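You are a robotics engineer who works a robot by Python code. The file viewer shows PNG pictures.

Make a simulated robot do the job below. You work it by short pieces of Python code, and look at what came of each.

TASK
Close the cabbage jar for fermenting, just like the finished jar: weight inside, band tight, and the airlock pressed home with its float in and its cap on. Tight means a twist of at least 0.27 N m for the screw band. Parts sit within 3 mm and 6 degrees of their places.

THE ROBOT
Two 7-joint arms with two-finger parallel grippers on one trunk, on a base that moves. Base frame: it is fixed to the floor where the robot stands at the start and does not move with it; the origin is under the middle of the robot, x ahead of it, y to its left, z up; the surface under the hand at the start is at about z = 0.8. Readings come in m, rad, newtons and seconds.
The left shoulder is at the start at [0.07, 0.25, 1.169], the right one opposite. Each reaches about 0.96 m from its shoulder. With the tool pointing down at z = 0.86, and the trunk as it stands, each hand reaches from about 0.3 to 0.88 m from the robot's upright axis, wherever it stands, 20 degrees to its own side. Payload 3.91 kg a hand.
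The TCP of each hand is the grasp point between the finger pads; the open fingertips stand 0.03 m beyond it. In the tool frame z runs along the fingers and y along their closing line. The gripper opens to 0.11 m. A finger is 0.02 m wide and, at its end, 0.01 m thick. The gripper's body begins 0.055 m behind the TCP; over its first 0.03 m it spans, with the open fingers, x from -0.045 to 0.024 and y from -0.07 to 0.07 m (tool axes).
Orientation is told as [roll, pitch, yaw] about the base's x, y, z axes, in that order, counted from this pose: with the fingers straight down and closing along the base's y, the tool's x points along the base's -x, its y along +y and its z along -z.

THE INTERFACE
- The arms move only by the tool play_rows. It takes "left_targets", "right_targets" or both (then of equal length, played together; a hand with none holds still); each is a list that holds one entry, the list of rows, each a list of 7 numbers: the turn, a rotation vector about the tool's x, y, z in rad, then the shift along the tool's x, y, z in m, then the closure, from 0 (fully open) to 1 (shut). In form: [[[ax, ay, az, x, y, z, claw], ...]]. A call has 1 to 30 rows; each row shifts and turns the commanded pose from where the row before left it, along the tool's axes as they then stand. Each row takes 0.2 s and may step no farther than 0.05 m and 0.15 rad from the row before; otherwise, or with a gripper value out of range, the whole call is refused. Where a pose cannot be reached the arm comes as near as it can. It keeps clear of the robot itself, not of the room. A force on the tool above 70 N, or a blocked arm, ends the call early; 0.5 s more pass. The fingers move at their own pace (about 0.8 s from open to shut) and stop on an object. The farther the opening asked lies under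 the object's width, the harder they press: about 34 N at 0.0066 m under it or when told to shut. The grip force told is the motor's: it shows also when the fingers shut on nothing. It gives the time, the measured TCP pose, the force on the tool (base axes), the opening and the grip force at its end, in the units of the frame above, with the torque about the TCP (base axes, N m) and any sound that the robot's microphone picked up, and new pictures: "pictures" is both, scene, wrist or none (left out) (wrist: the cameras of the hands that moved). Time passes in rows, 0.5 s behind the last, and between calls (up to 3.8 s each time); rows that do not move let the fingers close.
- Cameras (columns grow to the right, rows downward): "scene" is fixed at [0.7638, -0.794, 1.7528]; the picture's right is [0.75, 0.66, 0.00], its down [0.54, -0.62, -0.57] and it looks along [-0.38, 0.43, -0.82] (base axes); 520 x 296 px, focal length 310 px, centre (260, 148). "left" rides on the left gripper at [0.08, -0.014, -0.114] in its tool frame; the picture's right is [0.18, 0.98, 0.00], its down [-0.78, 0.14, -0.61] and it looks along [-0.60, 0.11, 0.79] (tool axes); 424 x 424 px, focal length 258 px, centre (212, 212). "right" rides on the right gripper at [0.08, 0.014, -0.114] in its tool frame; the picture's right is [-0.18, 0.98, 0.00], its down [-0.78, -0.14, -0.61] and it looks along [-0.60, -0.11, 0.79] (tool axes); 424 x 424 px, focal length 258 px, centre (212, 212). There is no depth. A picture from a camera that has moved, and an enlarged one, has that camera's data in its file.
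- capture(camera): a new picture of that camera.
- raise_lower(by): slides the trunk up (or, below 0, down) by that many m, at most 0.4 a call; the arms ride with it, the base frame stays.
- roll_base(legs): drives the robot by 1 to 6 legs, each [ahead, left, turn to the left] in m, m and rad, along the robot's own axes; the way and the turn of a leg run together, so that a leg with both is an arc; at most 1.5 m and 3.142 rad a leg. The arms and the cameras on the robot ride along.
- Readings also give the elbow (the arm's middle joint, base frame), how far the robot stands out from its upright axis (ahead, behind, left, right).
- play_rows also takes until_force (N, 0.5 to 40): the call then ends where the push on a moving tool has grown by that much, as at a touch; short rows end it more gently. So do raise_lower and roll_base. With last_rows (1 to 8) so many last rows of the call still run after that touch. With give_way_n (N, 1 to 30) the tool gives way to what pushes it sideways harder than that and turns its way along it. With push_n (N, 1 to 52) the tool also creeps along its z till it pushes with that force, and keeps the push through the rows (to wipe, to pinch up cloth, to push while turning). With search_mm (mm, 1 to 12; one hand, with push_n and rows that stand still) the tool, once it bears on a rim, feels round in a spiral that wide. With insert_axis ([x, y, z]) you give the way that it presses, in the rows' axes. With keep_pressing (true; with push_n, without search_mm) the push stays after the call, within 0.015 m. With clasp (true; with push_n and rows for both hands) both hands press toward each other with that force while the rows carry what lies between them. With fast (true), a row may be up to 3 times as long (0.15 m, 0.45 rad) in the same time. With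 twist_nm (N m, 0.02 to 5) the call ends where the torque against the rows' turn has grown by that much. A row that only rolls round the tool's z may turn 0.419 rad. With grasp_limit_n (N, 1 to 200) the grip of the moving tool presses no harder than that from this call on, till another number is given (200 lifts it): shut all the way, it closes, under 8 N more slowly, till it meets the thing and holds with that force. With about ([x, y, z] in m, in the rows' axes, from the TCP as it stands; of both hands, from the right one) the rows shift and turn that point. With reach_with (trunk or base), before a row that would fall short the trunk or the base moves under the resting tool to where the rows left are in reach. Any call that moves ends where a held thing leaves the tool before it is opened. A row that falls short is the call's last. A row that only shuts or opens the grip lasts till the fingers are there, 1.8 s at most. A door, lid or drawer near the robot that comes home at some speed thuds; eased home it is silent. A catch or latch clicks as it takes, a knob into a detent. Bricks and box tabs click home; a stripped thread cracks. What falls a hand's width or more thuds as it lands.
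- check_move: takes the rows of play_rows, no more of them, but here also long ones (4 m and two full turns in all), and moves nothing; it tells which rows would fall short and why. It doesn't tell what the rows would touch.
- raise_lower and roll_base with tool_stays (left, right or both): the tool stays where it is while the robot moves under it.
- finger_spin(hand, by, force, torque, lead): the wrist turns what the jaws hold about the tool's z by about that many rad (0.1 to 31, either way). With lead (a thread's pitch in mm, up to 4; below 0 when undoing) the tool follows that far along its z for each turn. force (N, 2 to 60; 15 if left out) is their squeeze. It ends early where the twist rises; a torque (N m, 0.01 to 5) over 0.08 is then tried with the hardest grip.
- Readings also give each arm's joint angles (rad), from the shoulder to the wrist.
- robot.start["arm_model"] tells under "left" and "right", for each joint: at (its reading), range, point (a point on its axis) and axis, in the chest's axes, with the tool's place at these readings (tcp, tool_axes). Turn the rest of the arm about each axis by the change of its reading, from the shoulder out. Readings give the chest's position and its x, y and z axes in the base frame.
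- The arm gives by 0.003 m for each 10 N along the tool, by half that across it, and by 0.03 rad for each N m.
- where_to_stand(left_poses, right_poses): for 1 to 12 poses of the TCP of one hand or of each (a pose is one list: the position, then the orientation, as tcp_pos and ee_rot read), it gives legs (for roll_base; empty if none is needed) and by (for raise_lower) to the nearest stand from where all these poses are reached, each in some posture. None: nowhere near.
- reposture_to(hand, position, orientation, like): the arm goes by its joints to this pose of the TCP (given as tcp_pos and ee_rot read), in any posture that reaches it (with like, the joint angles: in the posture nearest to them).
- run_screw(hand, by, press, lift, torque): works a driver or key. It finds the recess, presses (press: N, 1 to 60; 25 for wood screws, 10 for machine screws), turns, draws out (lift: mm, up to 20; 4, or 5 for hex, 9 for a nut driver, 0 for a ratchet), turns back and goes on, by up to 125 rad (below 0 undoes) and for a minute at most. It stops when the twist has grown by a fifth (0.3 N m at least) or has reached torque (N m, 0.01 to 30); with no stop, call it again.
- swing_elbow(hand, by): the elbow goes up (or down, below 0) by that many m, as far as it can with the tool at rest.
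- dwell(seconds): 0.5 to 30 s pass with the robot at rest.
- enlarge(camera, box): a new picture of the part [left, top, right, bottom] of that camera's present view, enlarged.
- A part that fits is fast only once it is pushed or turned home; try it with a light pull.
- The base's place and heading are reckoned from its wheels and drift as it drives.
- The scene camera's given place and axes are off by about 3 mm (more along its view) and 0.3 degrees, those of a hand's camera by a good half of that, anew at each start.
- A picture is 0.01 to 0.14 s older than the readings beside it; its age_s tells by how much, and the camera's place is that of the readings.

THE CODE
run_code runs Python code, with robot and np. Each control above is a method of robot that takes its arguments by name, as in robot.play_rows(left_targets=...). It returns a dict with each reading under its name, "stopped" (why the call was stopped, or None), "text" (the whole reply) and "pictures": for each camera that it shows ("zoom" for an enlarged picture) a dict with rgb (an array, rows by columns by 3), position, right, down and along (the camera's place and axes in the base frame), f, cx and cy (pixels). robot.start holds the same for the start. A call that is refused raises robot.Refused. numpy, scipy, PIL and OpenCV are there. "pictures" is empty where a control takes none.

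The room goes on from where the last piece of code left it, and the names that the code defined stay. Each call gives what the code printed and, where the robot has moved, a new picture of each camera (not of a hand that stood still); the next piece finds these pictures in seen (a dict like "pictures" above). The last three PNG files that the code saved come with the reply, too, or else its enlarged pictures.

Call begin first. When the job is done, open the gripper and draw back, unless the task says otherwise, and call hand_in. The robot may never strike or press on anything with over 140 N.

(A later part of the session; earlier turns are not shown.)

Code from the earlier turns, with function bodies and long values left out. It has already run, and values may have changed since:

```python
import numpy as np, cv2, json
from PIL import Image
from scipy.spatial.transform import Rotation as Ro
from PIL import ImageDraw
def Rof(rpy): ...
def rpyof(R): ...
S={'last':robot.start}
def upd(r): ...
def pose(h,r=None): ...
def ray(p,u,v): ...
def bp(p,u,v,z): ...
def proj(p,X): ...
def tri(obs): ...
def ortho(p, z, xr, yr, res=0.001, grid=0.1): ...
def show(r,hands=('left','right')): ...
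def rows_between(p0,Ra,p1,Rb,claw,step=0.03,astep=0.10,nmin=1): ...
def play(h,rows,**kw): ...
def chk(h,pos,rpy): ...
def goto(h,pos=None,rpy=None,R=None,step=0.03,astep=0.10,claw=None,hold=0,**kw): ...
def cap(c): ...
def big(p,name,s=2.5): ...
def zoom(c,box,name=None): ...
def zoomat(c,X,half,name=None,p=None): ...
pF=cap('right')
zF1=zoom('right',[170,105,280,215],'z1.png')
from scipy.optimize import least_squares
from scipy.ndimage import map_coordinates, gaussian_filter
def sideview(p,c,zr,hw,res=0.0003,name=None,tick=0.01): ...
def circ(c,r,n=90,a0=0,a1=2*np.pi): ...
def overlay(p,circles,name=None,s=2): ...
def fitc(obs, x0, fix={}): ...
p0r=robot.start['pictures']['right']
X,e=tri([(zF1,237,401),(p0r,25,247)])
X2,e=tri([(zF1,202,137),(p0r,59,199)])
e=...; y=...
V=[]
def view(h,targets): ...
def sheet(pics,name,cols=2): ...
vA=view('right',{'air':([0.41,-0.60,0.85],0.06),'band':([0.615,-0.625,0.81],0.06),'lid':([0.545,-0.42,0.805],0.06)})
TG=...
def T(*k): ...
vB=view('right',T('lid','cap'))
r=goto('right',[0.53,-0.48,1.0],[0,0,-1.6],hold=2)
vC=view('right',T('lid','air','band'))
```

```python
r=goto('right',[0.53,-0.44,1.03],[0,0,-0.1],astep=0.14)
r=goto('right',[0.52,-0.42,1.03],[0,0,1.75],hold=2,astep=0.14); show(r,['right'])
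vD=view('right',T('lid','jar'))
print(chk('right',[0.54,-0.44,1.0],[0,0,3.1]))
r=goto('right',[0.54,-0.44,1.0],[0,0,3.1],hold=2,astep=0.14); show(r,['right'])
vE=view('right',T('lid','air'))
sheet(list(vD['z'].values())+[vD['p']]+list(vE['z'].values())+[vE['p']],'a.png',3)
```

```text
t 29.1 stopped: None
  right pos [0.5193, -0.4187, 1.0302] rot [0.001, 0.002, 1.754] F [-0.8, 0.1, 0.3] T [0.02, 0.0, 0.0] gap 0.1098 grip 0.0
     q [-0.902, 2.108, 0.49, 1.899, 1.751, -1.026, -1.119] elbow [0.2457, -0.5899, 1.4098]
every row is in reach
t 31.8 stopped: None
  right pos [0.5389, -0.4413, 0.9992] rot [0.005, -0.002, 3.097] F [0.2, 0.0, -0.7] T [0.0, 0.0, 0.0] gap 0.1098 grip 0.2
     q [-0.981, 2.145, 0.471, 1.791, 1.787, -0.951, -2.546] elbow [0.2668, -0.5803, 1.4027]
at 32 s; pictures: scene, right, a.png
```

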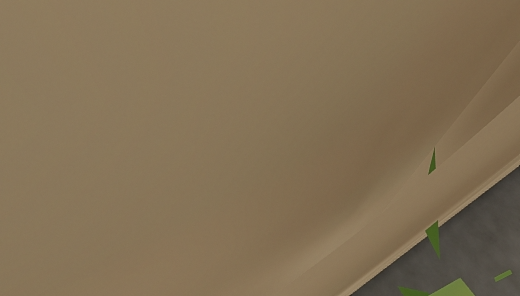

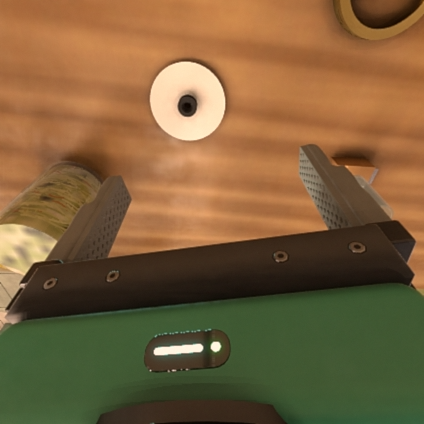

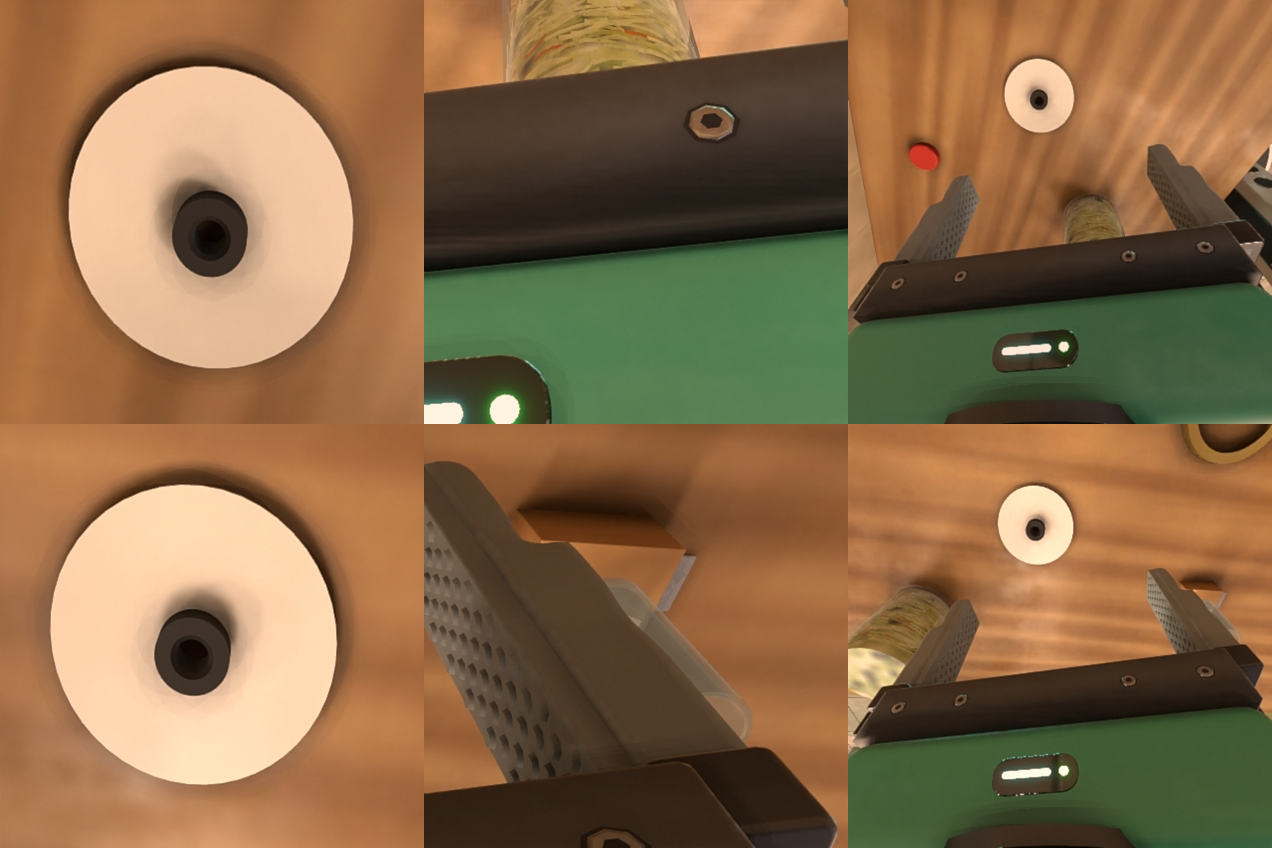

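```python
def contour(p,mask_fn,seed=None,n=60):
    m=mask_fn(p['rgb'].astype(float)).astype(np.uint8)
    cs,_=cv2.findContours(m,cv2.RETR_EXTERNAL,cv2.CHAIN_APPROX_NONE)
    c=max(cs,key=cv2.contourArea)[:,0,:].astype(float)
    cen=c.mean(0); d=c-cen; d/=np.linalg.norm(d,axis=1)[:,None]
    ok=(c>1).all(1)&(c<422).all(1)
    c=(c+0.5+0.5*d)[ok]
    return c[np.linspace(0,len(c)-1,n).astype(int)]
white=lambda a:(a[...,2]>125)&(a[...,0]>190)
lidobs=[(v['z']['lid'],contour(v['z']['lid'],white)) for v in V if 'lid' in v['z']]
def cres(p,pts,c,r):
    # pixel-scaled radial residual through back-projection, in mm normal to the ray
    o=np.array(p['position']); D=np.array(p['along'])+((pts[:,0]-p['cx'])/p['f'])[:,None]*np.array(p['right'])+((pts[:,1]-p['cy'])/p['f'])[:,None]*np.array(p['down'])
    P=o+D*((c[2]-o[2])/D[:,2])[:,None]
    rad=P[:,:2]-np.array(c[:2]); rr=np.linalg.norm(rad,axis=1); nrm=np.c_[rad/rr[:,None],np.zeros(len(rr))]
    tan=np.c_[-nrm[:,1],nrm[:,0],np.zeros(len(rr))]
    m=np.cross(tan,D); m/=np.linalg.norm(m,axis=1)[:,None]
    return (rr-r)*np.abs((m*nrm).sum(1))*1000
def corr(p,x):
    B=np.stack([p['right'],p['down'],p['along']],1)
    q=dict(p); B2=B@Ro.from_rotvec(x[3:6]).as_matrix()
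    q['position']=np.array(p['position'])+B@x[:3]; q['right'],q['down'],q['along']=B2.T
    return q
def fitc(obs,x0,fix={}):
    free=[i for i in range(4) if i not in fix]
    def full(x):
        y=np.array(x0,float); y[free]=x
        for i,v in fix.items(): y[i]=v
        return y
    f=lambda x:np.concatenate([cres(p,np.array(pts,float),full(x)[:3],full(x)[3]) for p,pts in obs])
    s=least_squares(f,np.array(x0,float)[free],loss='soft_l1',f_scale=0.3,x_scale=0.001)
    return full(s.x),np.sqrt(np.mean(s.fun**2))
y,e=fitc(lidobs,[0.545,-0.42,0.802,0.042]);print(y,e)
for o in lidobs: print(fitc([o],y,{2:y[2]}))
def f(x):
    out=[cres(corr(p,x[4:]),pts,x[:3],x[3])/0.3/np.sqrt(len(pts)/4) for p,pts in lidobs]
    return np.concatenate(out+[x[4:7]/0.002,x[7:]/0.003])
s=least_squares(f,np.r_[y,np.zeros(6)],x_scale=0.001);print(s.x.round(4))
for p,pts in lidobs: print(fitc([(corr(p,s.x[4:]),pts)],y,{2:s.x[2]}))
```

```text
[ 0.54426128 -0.41667728  0.80778271  0.04244633] 1.3198111851182805
(array([ 0.54391085, -0.4185929 ,  0.80778271,  0.04239212]), np.float64(0.08751803675838306))
(array([ 0.54481109, -0.41758281,  0.80778271,  0.04204678]), np.float64(0.07392679669211023))
(array([ 0.5429454 , -0.41747494,  0.80778271,  0.0421749 ]), np.float64(0.07559384552353574))
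(array([ 0.54626935, -0.4158383 ,  0.80778271,  0.04216023]), np.float64(0.07597877274102056))
(array([ 0.54404915, -0.41393886,  0.80778271,  0.04220091]), np.float64(0.08146331686306568))
[ 5.443e-01 -4.162e-01  8.056e-01  4.230e-02  8.000e-04 -1.400e-03
  7.000e-04  9.000e-04  4.700e-03 -3.300e-03]
(array([ 0.54432489, -0.41605613,  0.80555028,  0.0424402 ]), np.float64(0.08449146018635616))
(array([ 0.54397552, -0.41606167,  0.80555028,  0.04216447]), np.float64(0.074707480471725))
(array([ 0.54452054, -0.41689022,  0.80555028,  0.04228894]), np.float64(0.07590867161462007))
(array([ 0.54449708, -0.4164938 ,  0.80555028,  0.04224437]), np.float64(0.07595887037712319))
(array([ 0.54423856, -0.41574216,  0.80555028,  0.04229372]), np.float64(0.0790094785178088))
at 32 s; pictures: none, as the robot has not moved
```

```python
CX={'right':s.x[4:].copy(),'left':np.zeros(6)}
def C(p,h='right'): return corr(p,CX[h])
r=goto('right',[0.50,-0.40,1.08],[0,0,1.9],astep=0.14)
print(chk('right',[0.475,-0.35,1.03],[0,-0.5,1.5]))
r=goto('right',[0.475,-0.35,1.03],[0,-0.5,1.5],hold=2); show(r,['right'])
vF=view('right',T('jar','float'))
r=goto('right',[0.465,-0.25,1.1],[0,0,1.0]); 
r=goto('right',[0.455,-0.238,1.08],[0,0,0.0],hold=2); show(r,['right'])
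vG=view('right',T('jar'))
sheet(list(vF['z'].values())+[vF['p']]+list(vG['z'].values())+[vG['p']],'a.png',3)
```

```text
every row is in reach
t 36.1 stopped: None
  right pos [0.4747, -0.3508, 1.0301] rot [0.003, -0.498, 1.508] F [-1.0, -0.6, 0.6] T [-0.01, 0.0, -0.01] gap 0.1098 grip 0.1
     q [-0.846, 1.943, 0.421, 2.007, 2.145, -0.787, -1.187] elbow [0.1975, -0.6189, 1.3799]
t 40.6 stopped: None
  right pos [0.4555, -0.2352, 1.0798] rot [0.004, 0.008, -0.003] F [-0.3, -0.8, 0.2] T [-0.03, 0.02, 0.0] gap 0.1098 grip 0.1
     q [-0.86, 2.41, 0.632, 2.208, 1.796, -0.956, 1.157] elbow [0.3117, -0.5084, 1.4804]
at 41 s; pictures: scene, right, a.png
```

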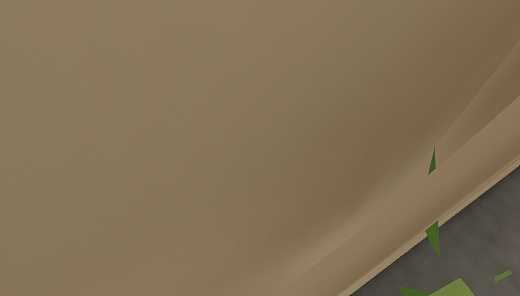

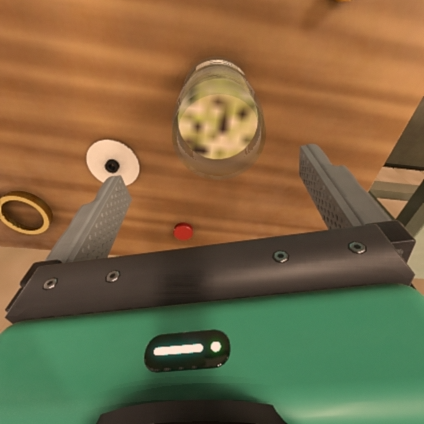

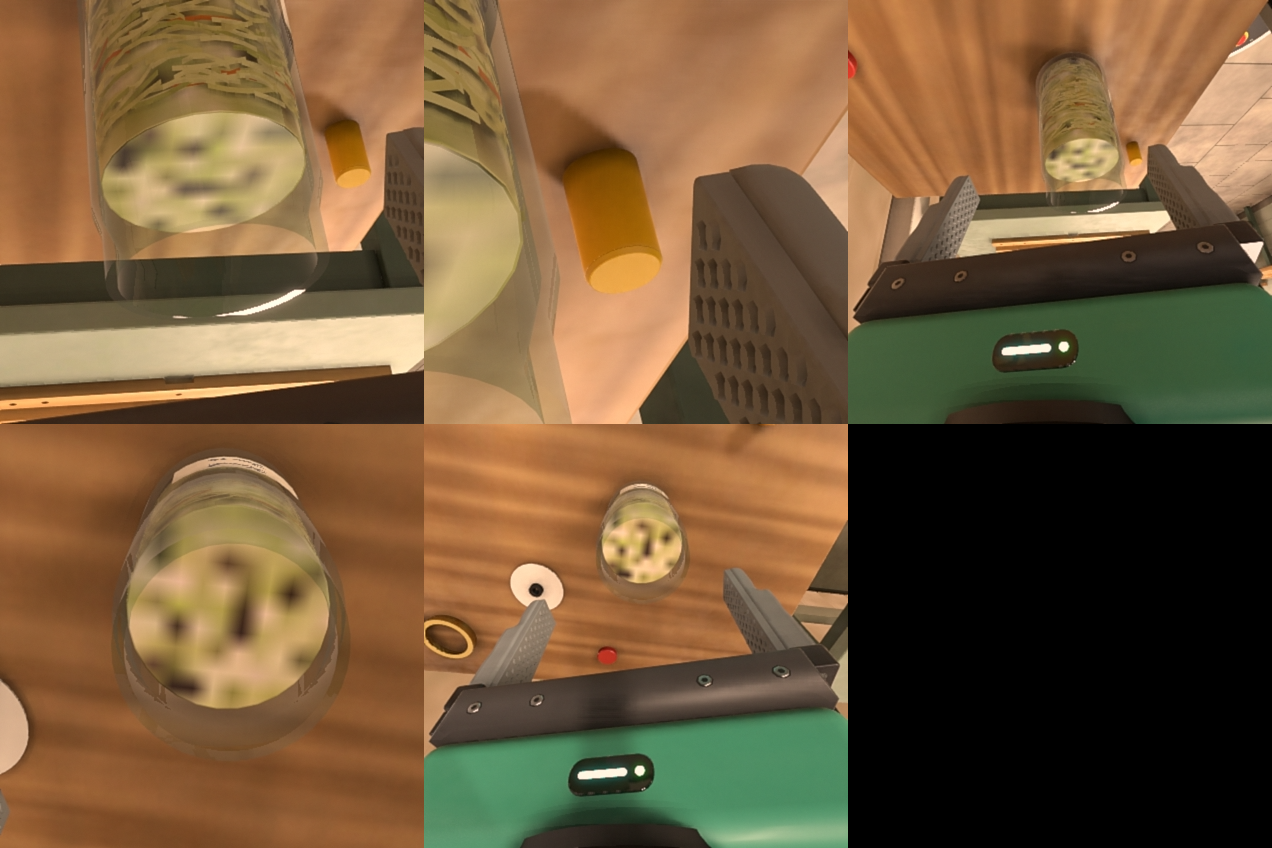

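```python
def gridimg(p,name=None,s=2.5,box=None,enh=1.0,step=20):
    a=p['rgb'].astype(float)
    if enh!=1.0:
        b=gaussian_filter(a,(12,12,0)); a=np.clip(b+(a-b)*enh,0,255)
    im=Image.fromarray(a.astype(np.uint8)); box=box or (0,0,im.width,im.height)
    im=im.crop(box); im=im.resize((int(im.width*s),int(im.height*s)),Image.LANCZOS); d=ImageDraw.Draw(im)
    for u in range((box[0]+step-1)//step*step,box[2],step):
        d.text(((u-box[0])*s+1,1),str(u),fill=(0,255,255))
        for v in range((box[1]+step-1)//step*step,box[3],step):
            x,y=(u-box[0])*s,(v-box[1])*s; d.ellipse([x-1,y-1,x+1,y+1],fill=(0,255,255))
    for v in range((box[1]+step-1)//step*step,box[3],step): d.text((1,(v-box[1])*s-5),str(v),fill=(0,255,255))
    if name: im.save(name)
    return im
gridimg(vF['z']['jar'],'a.png',3,(60,60,360,360),2.0)
gridimg(vG['z']['jar'],'b.png',3,(80,40,380,360),2.5)
```

```text
at 41 s; pictures: a.png, b.png
```

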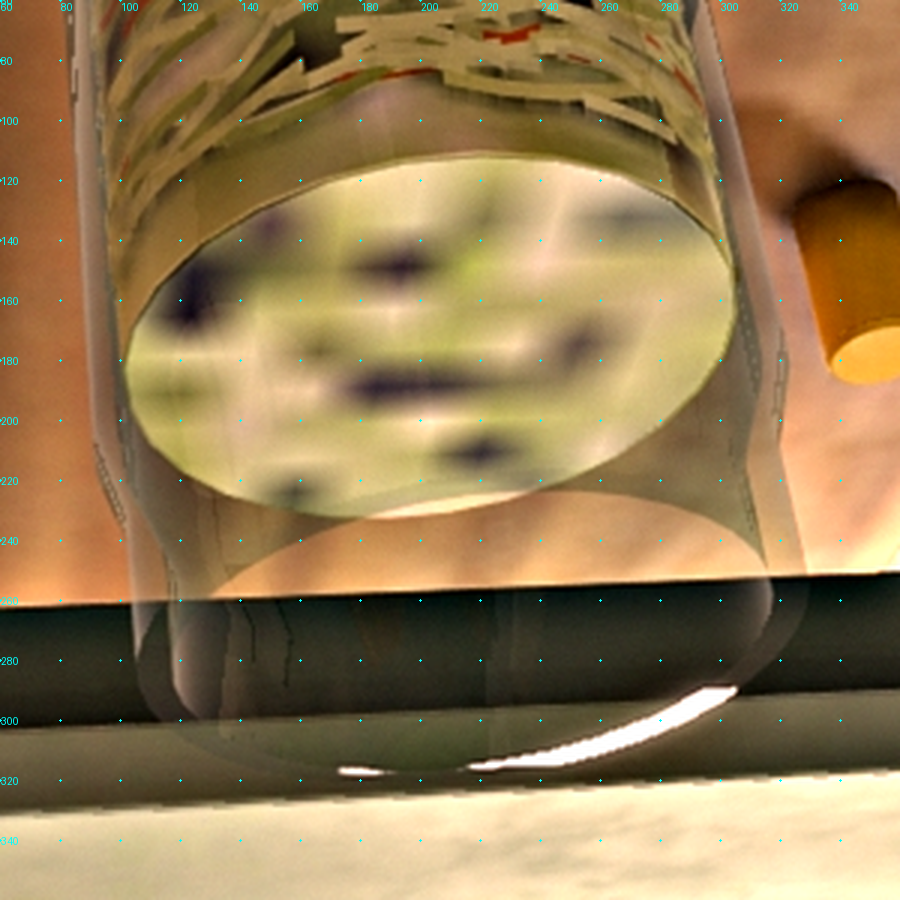

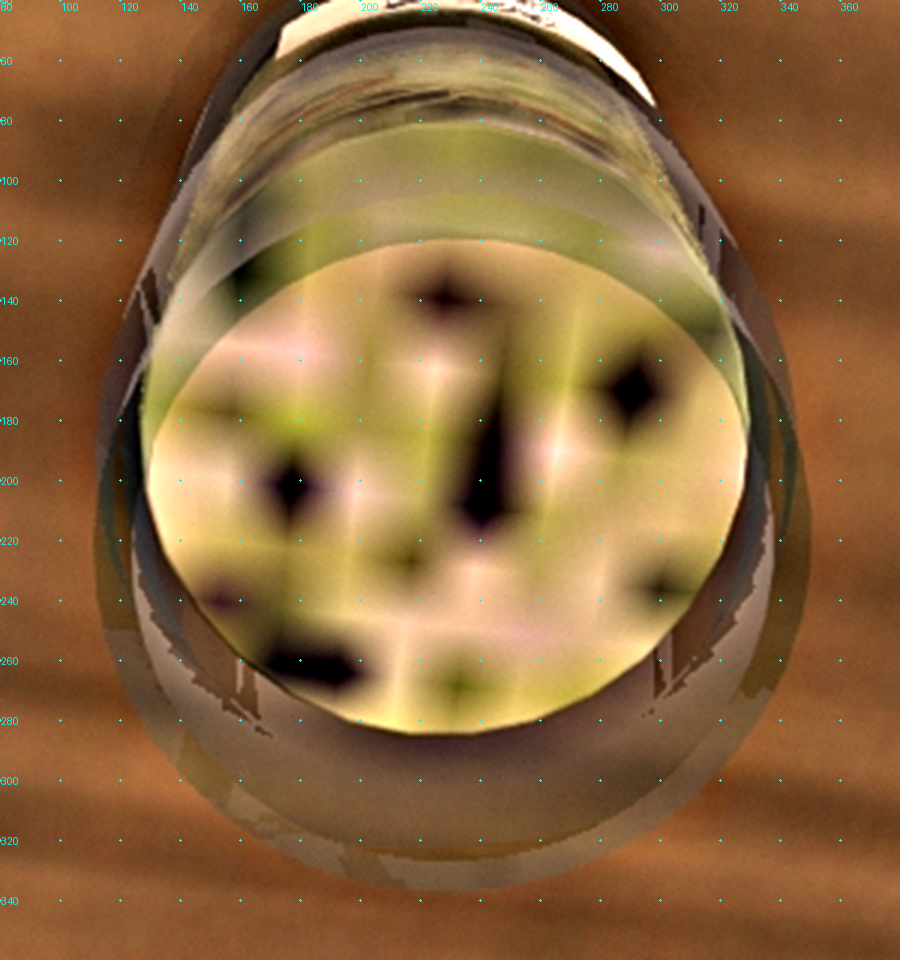

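```python
def px(pts,s,box): return np.array(pts,float)/s+np.array(box[:2])
a=C(vF['z']['jar']); b=C(vG['z']['jar'])
cab=[(a,px([(126,370),(160,285),(280,202),(400,160),(500,154),(620,175),(705,230),(735,300),(700,390),(600,465),(480,508),(360,519),(240,498),(160,448)],3,(60,60))),
     (b,px([(141,410),(150,495),(200,610),(300,695),(440,735),(590,693),(690,600),(745,470),(742,370),(690,240),(600,160),(460,122),(340,145),(230,225)],3,(80,40)))]
rin=[(a,px([(172,660),(230,583),(350,521),(560,490),(680,507),(750,548),(772,600),(190,705)],3,(60,60))),
     (b,px([(152,450),(220,335),(330,262),(450,239),(580,265),(690,345),(773,540),(133,560),(450,860),(300,815),(620,805)],3,(80,40)))]
rout=[(a,px([(136,660),(170,722),(360,775),(520,768),(660,732),(738,692),(803,610)],3,(60,60))),
     (b,px([(94,550),(115,660),(200,800),(330,875),(450,891),(620,850),(750,730),(810,540),(330,218),(450,194),(600,222)],3,(80,40)))]
print('cab',fitc(cab,[0.465,-0.238,0.92,0.04]))
print('rim in',fitc(rin,[0.465,-0.238,0.97,0.037]))
print('rim out',fitc(rout,[0.465,-0.238,0.97,0.042]))
r=goto('right',[0.40,-0.42,1.08],[0,0,-0.6])
print(chk('right',[0.245,-0.62,0.97],[0,0,-1.2]))
r=goto('right',[0.26,-0.56,1.03],[0,0,-1.2])
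r=goto('right',[0.235,-0.60,0.92],[0,-0.4,-1.4],hold=2); show(r,['right'])
vH=view('right',T('wt'))
sheet([vH['z']['wt'],vH['p']],'a.png')
```

```text
cab (array([ 0.46497854, -0.22986659,  0.92696683,  0.04073072]), np.float64(0.39050798272799553))
rim in (array([ 0.46481399, -0.23021284,  0.97035051,  0.03727176]), np.float64(0.4925119908687028))
rim out (array([ 0.46496156, -0.23026598,  0.97027336,  0.04192149]), np.float64(0.3537045610443819))
every row is in reach
t 46.1 stopped: None
  right pos [0.2375, -0.6018, 0.9214] rot [-0.005, -0.405, -1.399] F [-0.6, -0.1, -0.6] T [0.03, 0.01, -0.01] gap 0.1098 grip 0.0
     q [0.284, 1.913, -1.278, 2.246, 0.663, -0.869, 2.384] elbow [0.0425, -0.6306, 1.4037]
at 46 s; pictures: scene, right, a.png
```

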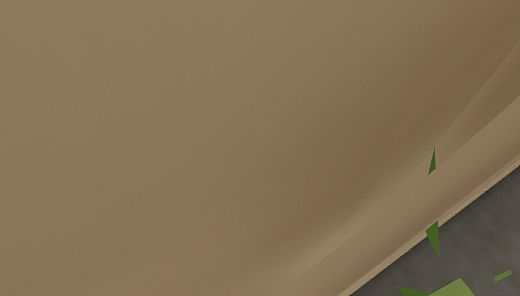

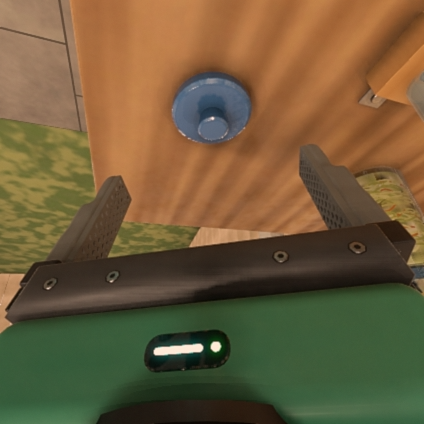

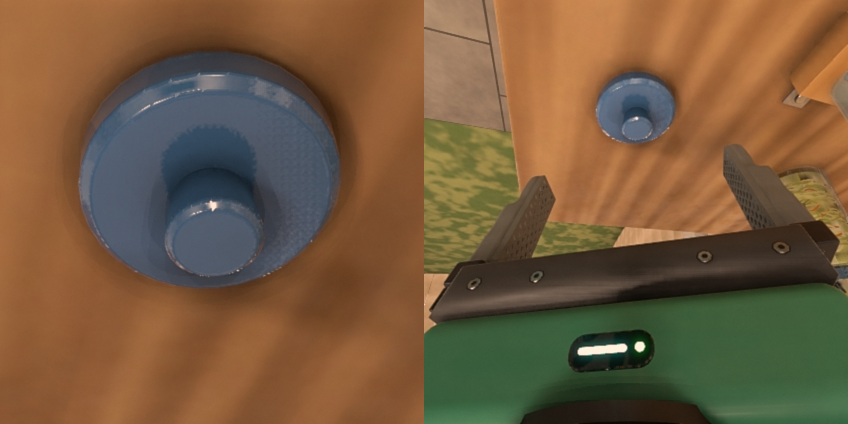

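```python
JAR=np.array([0.4649,-0.2302]); RIM=0.9703; CABZ=0.927
r=goto('right',[0.245,-0.635,0.94],[0,0,-0.9])
r=goto('right',[0.245,-0.635,0.90],[0,0,0.0],hold=2); show(r,['right'])
vI=view('right',T('wt'))
gridimg(vH['z']['wt'],'a.png',3,(60,30,360,310),1.8)
gridimg(vI['z']['wt'],'b.png',2.5,(40,30,400,390),1.8)
```

```text
t 50.5 stopped: None
  right pos [0.2452, -0.6339, 0.8995] rot [0.004, 0.003, 0.003] F [0.5, 0.3, 0.4] T [0.0, -0.02, 0.02] gap 0.1098 grip 0.1
     q [0.103, 1.936, -1.148, 1.951, 1.637, -0.494, 0.089] elbow [0.0627, -0.6315, 1.4178]
at 51 s; pictures: scene, right, a.png, b.png
```

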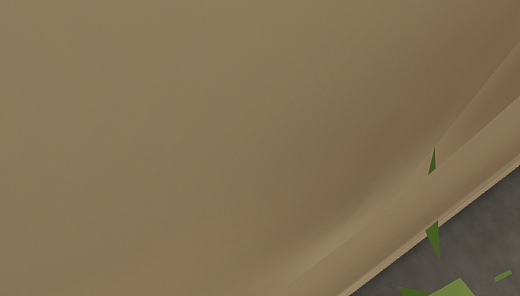

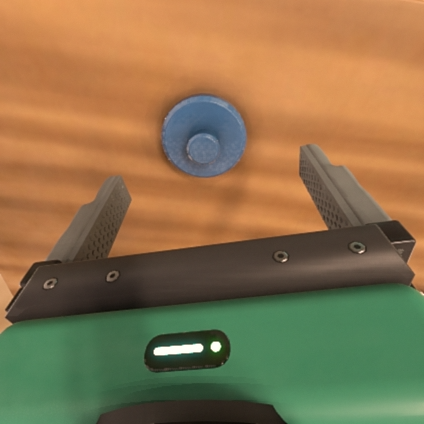

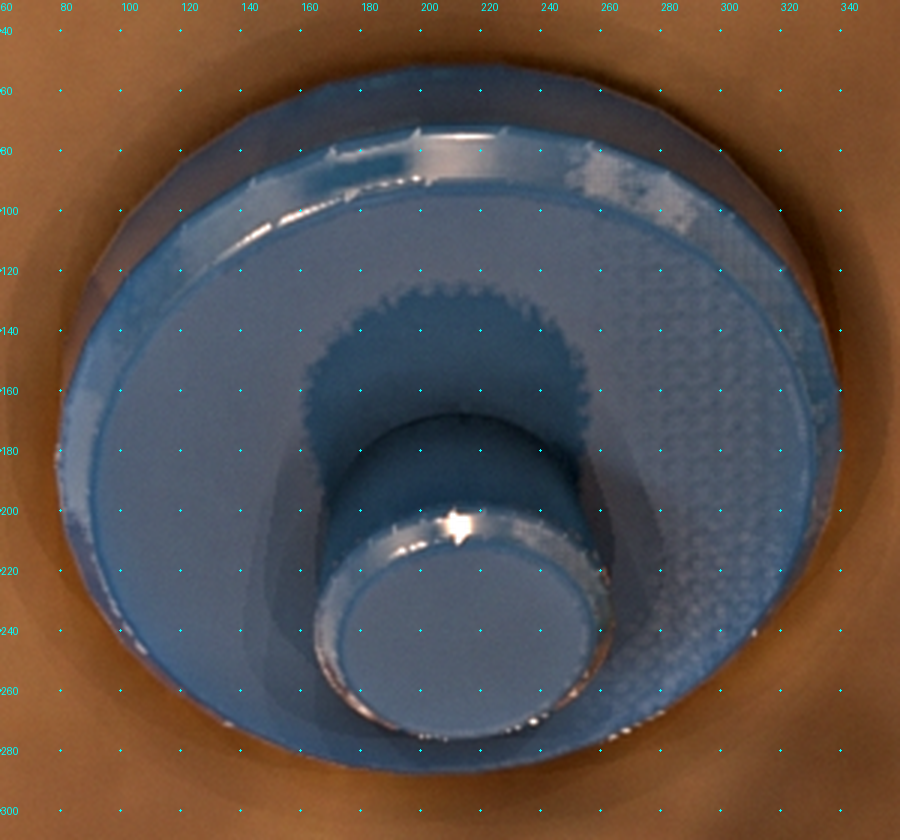

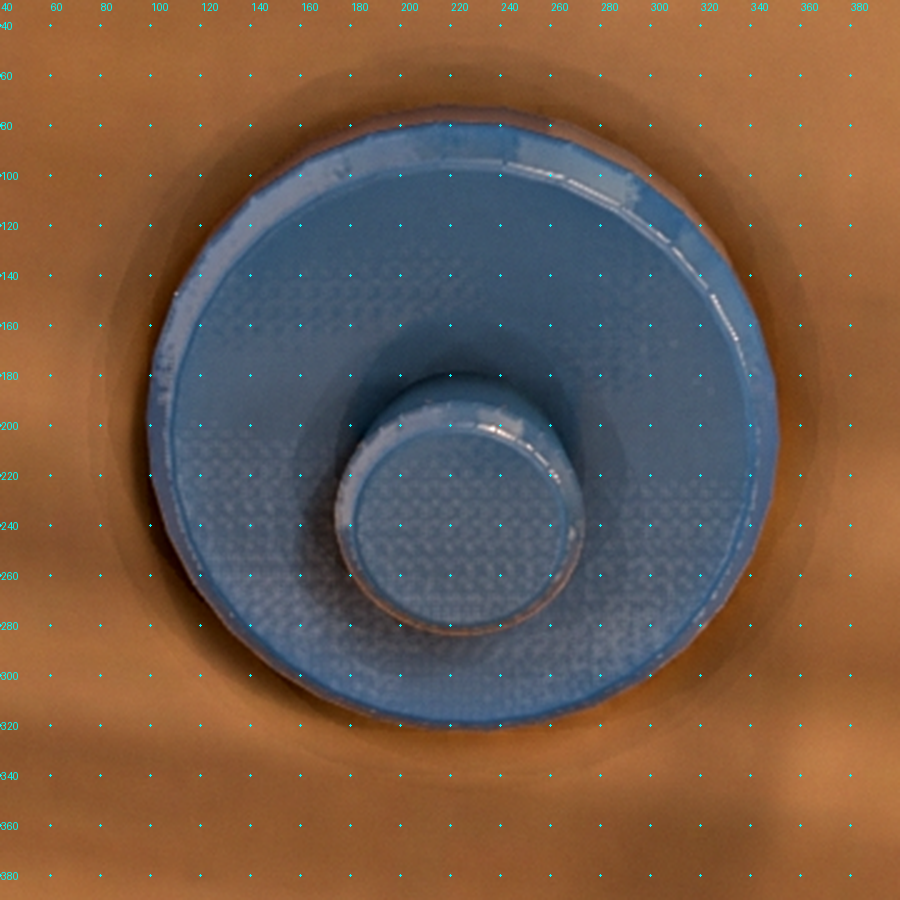

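```python
a=C(vH['z']['wt']); b=C(vI['z']['wt'])
kt=[(a,px([(338,640),(380,570),(465,540),(550,570),(592,635),(555,705),(465,735),(380,712)],3,(60,30))),
    (b,px([(352,530),(385,460),(462,428),(540,460),(570,525),(540,595),(462,626),(385,597)],2.5,(40,30)))]
ks=[(a,px([(314,630),(360,545),(465,508),(570,545),(612,620)],3,(60,30))),
    (b,px([(334,515),(370,440),(462,400),(550,440),(584,520),(460,636)],2.5,(40,30)))]
dt=[(a,px([(93,480),(140,335),(260,235),(450,186),(640,222),(770,330),(815,470),(760,630),(600,738),(420,768),(230,720),(125,620)],3,(60,30))),
    (b,px([(172,430),(215,280),(330,190),(470,163),(620,205),(720,305),(755,450),(710,600),(600,695),(470,722),(320,688),(205,575)],2.5,(40,30)))]
ds=[(a,px([(57,460),(110,300),(250,182),(460,126),(660,175),(790,280),(843,440)],3,(60,30))),
    (b,px([(147,430),(190,270),(320,155),(470,122),(620,165),(740,290),(779,430)],2.5,(40,30)))]
db=[(a,px([(100,262),(245,122),(460,64),(660,108),(790,235)],3,(60,30))),(b,px([(320,145),(470,105),(600,135)],2.5,(40,30)))]
y1=fitc(kt,[0.245,-0.64,0.83,0.01]);print('knob top',y1)
print('knob shoulder',fitc(ks,[0.245,-0.64,0.83,0.012]))
y2=fitc(dt,[0.245,-0.64,0.815,0.032]);print('disc top',y2)
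y3=fitc(ds,[0.245,-0.64,0.815,0.034]);print('disc shoulder',y3)
print('disc bottom',fitc(db,[0.245,-0.64,0.805,0.034],{0:y3[0][0],1:y3[0][1],3:y3[0][3]}))
r=goto('right',claw=0.68,hold=5); show(r,['right'])
big(cap('right'),'a.png')
```

```text
knob top (array([ 0.24615908, -0.64002008,  0.82957532,  0.01086699]), np.float64(0.19365291659937278))
knob shoulder (array([ 0.24607054, -0.64022145,  0.82784909,  0.01278809]), np.float64(0.1504223098085257))
disc top (array([ 0.24617675, -0.6401352 ,  0.81360727,  0.03178305]), np.float64(0.2713820690908245))
disc shoulder (array([ 0.24616679, -0.64017941,  0.81082048,  0.0345723 ]), np.float64(0.1705281251528623))
disc bottom (array([ 0.24616679, -0.64017941,  0.80286428,  0.0345723 ]), np.float64(0.32011218733746993))
t 52.5 stopped: None
  right pos [0.245, -0.6339, 0.9] rot [0.002, 0.002, 0.003] F [0.2, -0.4, 0.0] T [0.01, -0.01, 0.0] gap 0.0351 grip 0.1
     q [0.101, 1.937, -1.15, 1.955, 1.634, -0.492, 0.094] elbow [0.0647, -0.6289, 1.4176]
at 53 s; pictures: scene, right, a.png
```

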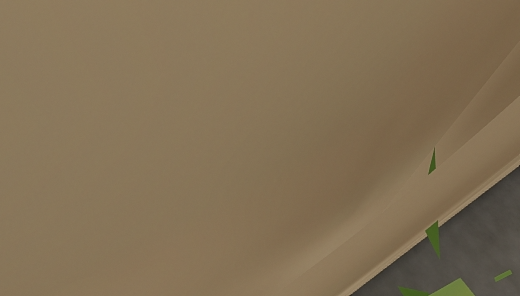

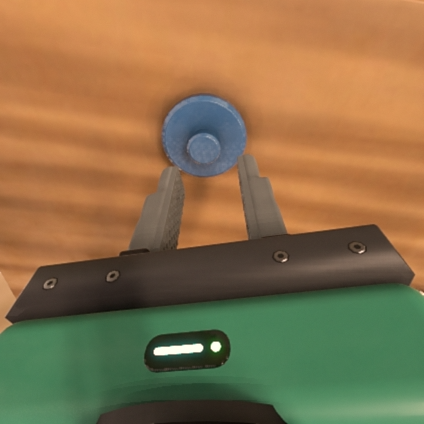

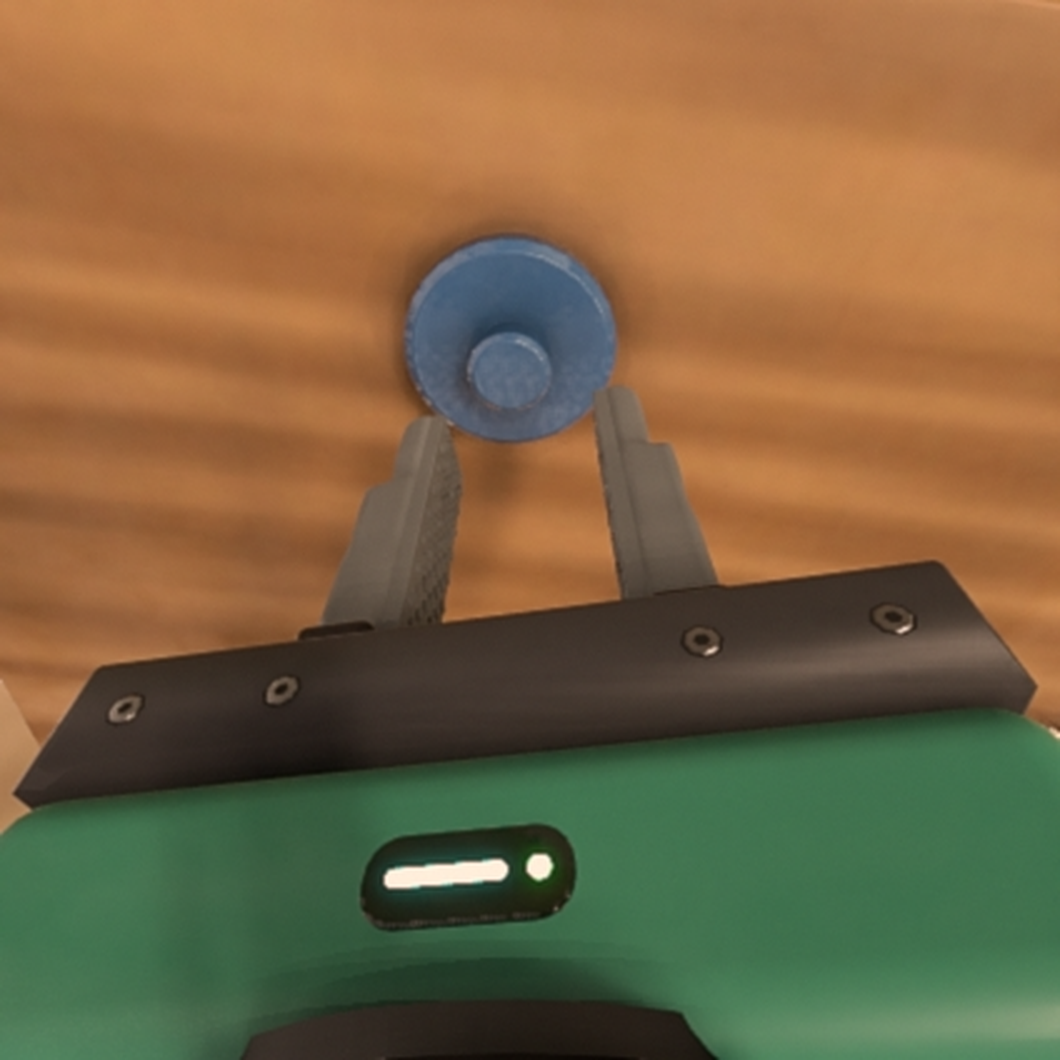

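```python
WT=np.array([0.2462,-0.6402])
def err(h,pos,R):
    p,Ra=pose(h); return (np.array(pos)-p)*1000, Ro.from_matrix(R@Ra.T).as_rotvec()
def fine(h,pos,rpy=None,R=None,tol=0.5,atol=0.004,it=4,**kw):
    R=R if R is not None else Rof(rpy)
    for i in range(it):
        e,a=err(h,pos,R)
        if np.abs(e).max()<tol and np.abs(a).max()<atol: break
        r=goto(h,pos,R=R,hold=1,**kw)
        if r['stopped']: print('STOPPED',r['stopped']); break
    e,a=err(h,pos,R); print('fine',h,'err mm',e.round(1),'rad',a.round(4),'n',i)
    return S['last']
def toolpts(h,p,pts):
    t,R=pose(h); return proj(p,t+np.array(pts)@R.T)
def mark(p,uvs,name=None,s=2):
    im=Image.fromarray(p['rgb']); im=im.resize((im.width*s,im.height*s),Image.LANCZOS); d=ImageDraw.Draw(im)
    for u,v in np.array(uvs)*s: d.ellipse([u-1.5,v-1.5,u+1.5,v+1.5],fill=(0,255,255))
    if name: im.save(name)
    return im
r=goto('right',[*WT,0.868],[0,0,0],claw=0.62)
fine('right',[*WT,0.868],[0,0,0])
z=C(zoom('right',[150,110,270,230])); g=S['last']['right_finger_gap']/2
mark(z,np.r_[toolpts('right',z,[[sx*0.01,sy*g,zz] for sx in(-1,1) for sy in(-1,1) for zz in (0.03,0.02,0.01,0)]),proj(z,circ([*WT,0.8296],0.0109,40))],'a.png')
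show(S['last'],['right'])
```

```text
fine right err mm [-0.9  1.9  0.2] rad [-0.002  0.001 -0.001] n 3
t 55.4 stopped: None
  right pos [0.2471, -0.6421, 0.8678] rot [0.002, -0.001, 0.001] F [-0.3, -0.4, 0.4] T [0.0, 0.0, -0.02] gap 0.0424 grip 0.0
     q [0.08, 1.857, -1.15, 1.885, 1.585, -0.48, 0.112] elbow [0.0711, -0.6364, 1.3859]
at 55 s; pictures: scene, right, a.png
```

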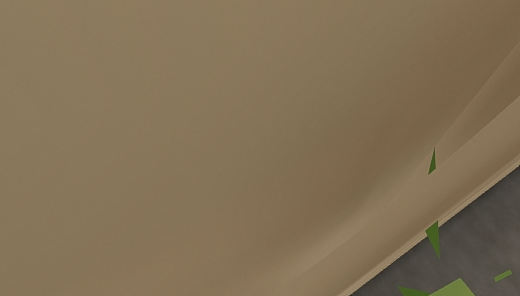

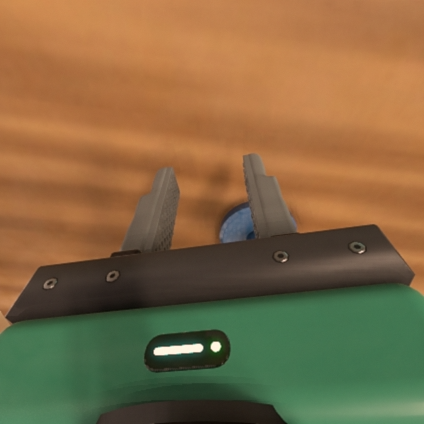

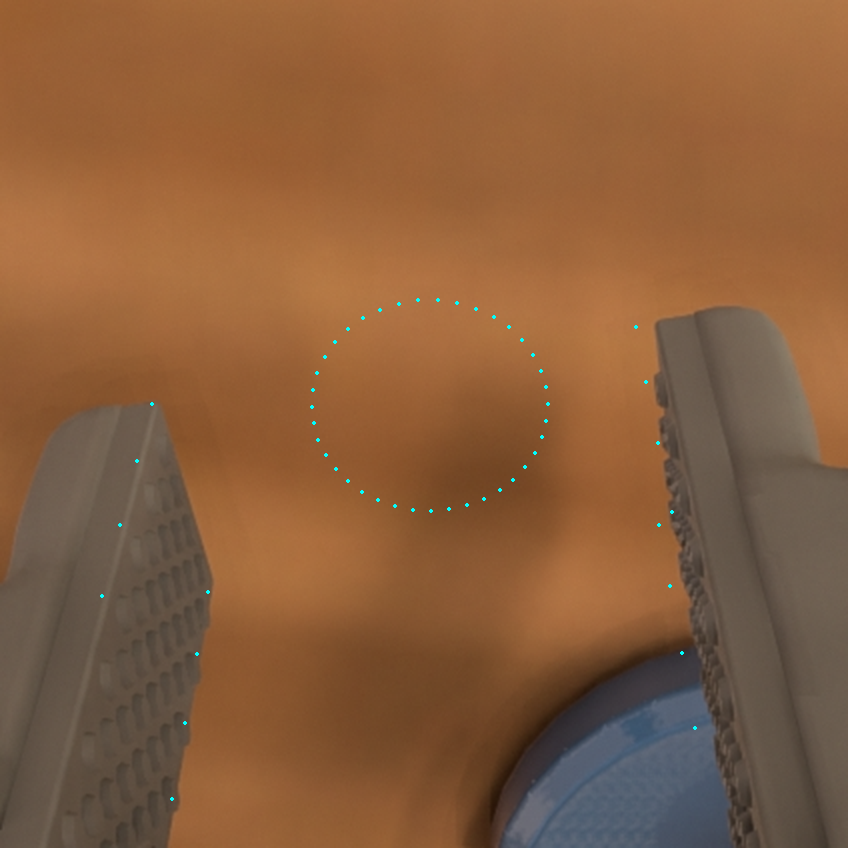

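```python
print(S['last']['text'])
r=goto('right',[0.245,-0.635,1.0],[0,0,0],claw=0,hold=2); print(r['text'])
p=C(cap('right')); mark(p,np.r_[proj(p,circ([*WT,0.811],0.0346,40))],'a.png')
ortho(p,0.8,(0.05,0.6),(-0.95,-0.3),0.0008).save('o1.png')
```

```text
clock: 55.4
left_tcp_pos: [0.421, 0.02, 1.1519]
left_ee_rot: [-0.003, 0.003, -0.3]
left_wrist_force: [0.4, -1.6, 0.0]
left_wrist_torque: [0.01, 0.0, -0.03]
left_finger_gap: 0.1099
left_grip_force: 0.1
left_joint angles: [1.655, 0.41, -1.506, 2.098, -1.452, 1.614, -1.749]
left_elbow: [0.4424, 0.3908, 1.3234]
right_tcp_pos: [0.2471, -0.6421, 0.8678]
right_ee_rot: [0.002, -0.001, 0.001]
right_wrist_force: [-0.3, -0.4, 0.4]
right_wrist_torque: [0.0, 0.0, -0.02]
right_finger_gap: 0.0424
right_grip_force: 0.0
right_joint angles: [0.08, 1.857, -1.15, 1.885, 1.585, -0.48, 0.112]
right_elbow: [0.0711, -0.6364, 1.3859]
right joints allow a turn about the tool's z of: [2.793, -3.142]
trunk travel left (down, up): [-0.729, 0.211]
robot x, y, heading: [0.0037, 0.0027, -0.001]
stands out: [0.513, 0.29, 0.454, 0.707]
chest position: [0.0037, -0.003, 1.2913]
chest axes: [[1.0, 0.0, -0.0027], [0.0, 1.0, 0.0019], [0.0027, -0.0019, 1.0]]
clock: 57.1
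left_tcp_pos: [0.4212, 0.0194, 1.1518]
left_ee_rot: [-0.002, 0.008, -0.299]
left_wrist_force: [0.4, -0.7, -0.8]
left_mean force: [-0.14, 0.15, 0.11]
left_wrist_torque: [0.02, -0.03, 0.01]
left_finger_gap: 0.1099
left_grip_force: 0.0
left_joint angles: [1.653, 0.41, -1.508, 2.096, -1.454, 1.613, -1.751]
left_elbow: [0.4411, 0.3908, 1.3248]
right_tcp_pos: [0.244, -0.6316, 0.9996]
right_ee_rot: [-0.005, 0.001, 0.003]
right_wrist_force: [-0.2, 0.3, -0.3]
right_mean force: [-0.2, 0.41, 0.69]
right_wrist_torque: [-0.02, -0.02, -0.02]
right_finger_gap: 0.1103
right_grip_force: 0.2
right_joint angles: [0.209, 2.161, -1.145, 2.072, 1.859, -0.581, -0.073]
right_elbow: [0.0354, -0.5897, 1.4966]
right joints allow a turn about the tool's z of: [3.84, -2.967]
trunk travel left (down, up): [-0.729, 0.211]
robot x, y, heading: [0.0037, 0.0027, -0.001]
stands out: [0.514, 0.29, 0.453, 0.702]
chest position: [0.0037, -0.0027, 1.2935]
chest axes: [[1.0, 0.0, -0.0028], [0.0, 1.0, 0.0021], [0.0028, -0.0021, 1.0]]
at 57 s; pictures: scene, right, a.png, o1.png
```

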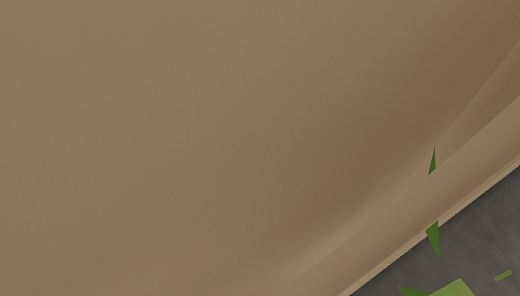

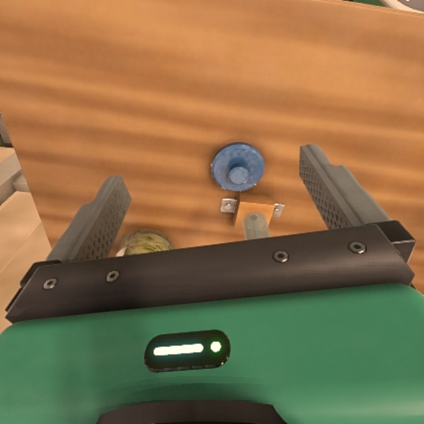

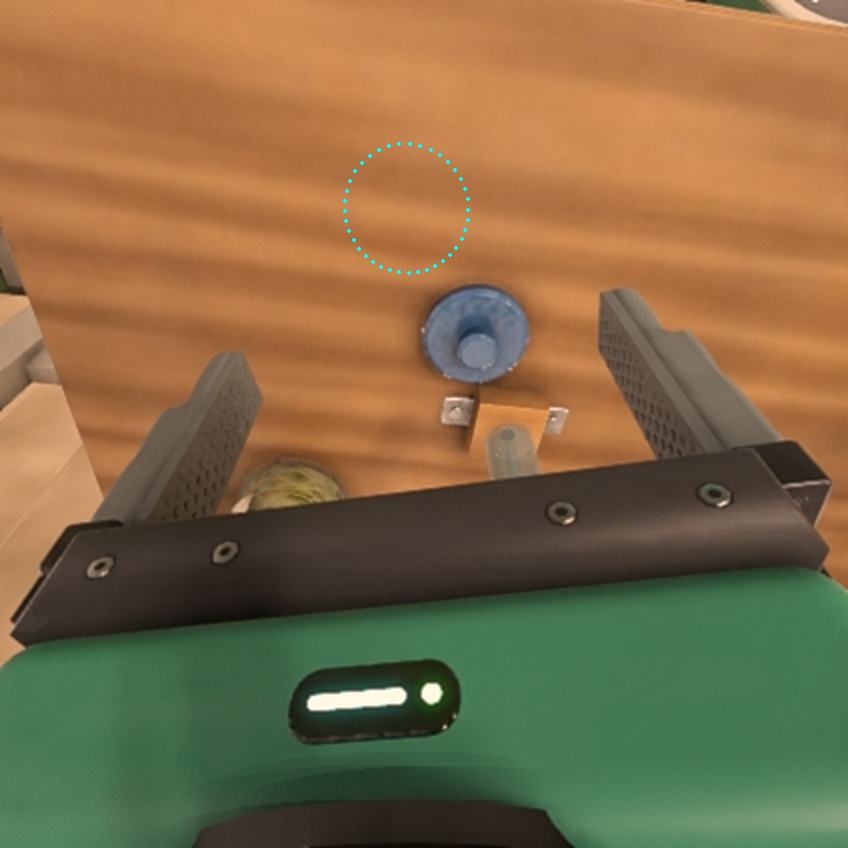

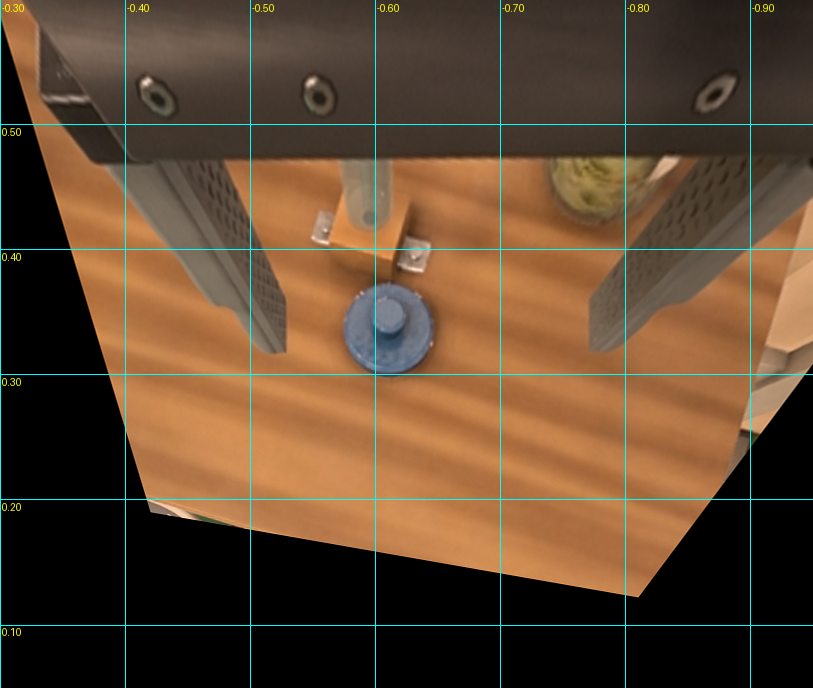

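```python
r=goto('right',[0.36,-0.605,0.96],[0,0,0],hold=2); show(r,['right'])
TG['wt']=([0.33,-0.61,0.815],0.05); TG['air']=([0.405,-0.598,0.86],0.045)
vJ=view('right',T('wt','air'))
gridimg(vJ['z']['wt'],'a.png',2.5,(40,30,400,390),1.8)
gridimg(vJ['z']['air'],'b.png',2.5,(40,30,400,424),2.0)
gridimg(vA['z']['air'],'c.png',3,(110,90,320,380),2.0)
```

```text
t 58.7 stopped: None
  right pos [0.3596, -0.6039, 0.9568] rot [0.001, -0.002, -0.008] F [-0.3, -0.5, -0.2] T [0.01, 0.01, 0.01] gap 0.1103 grip 0.1
     q [0.047, 1.859, -0.73, 1.911, 1.658, -0.841, 0.199] elbow [0.0823, -0.6335, 1.3956]
at 59 s; pictures: scene, right, a.png, b.png, c.png
```

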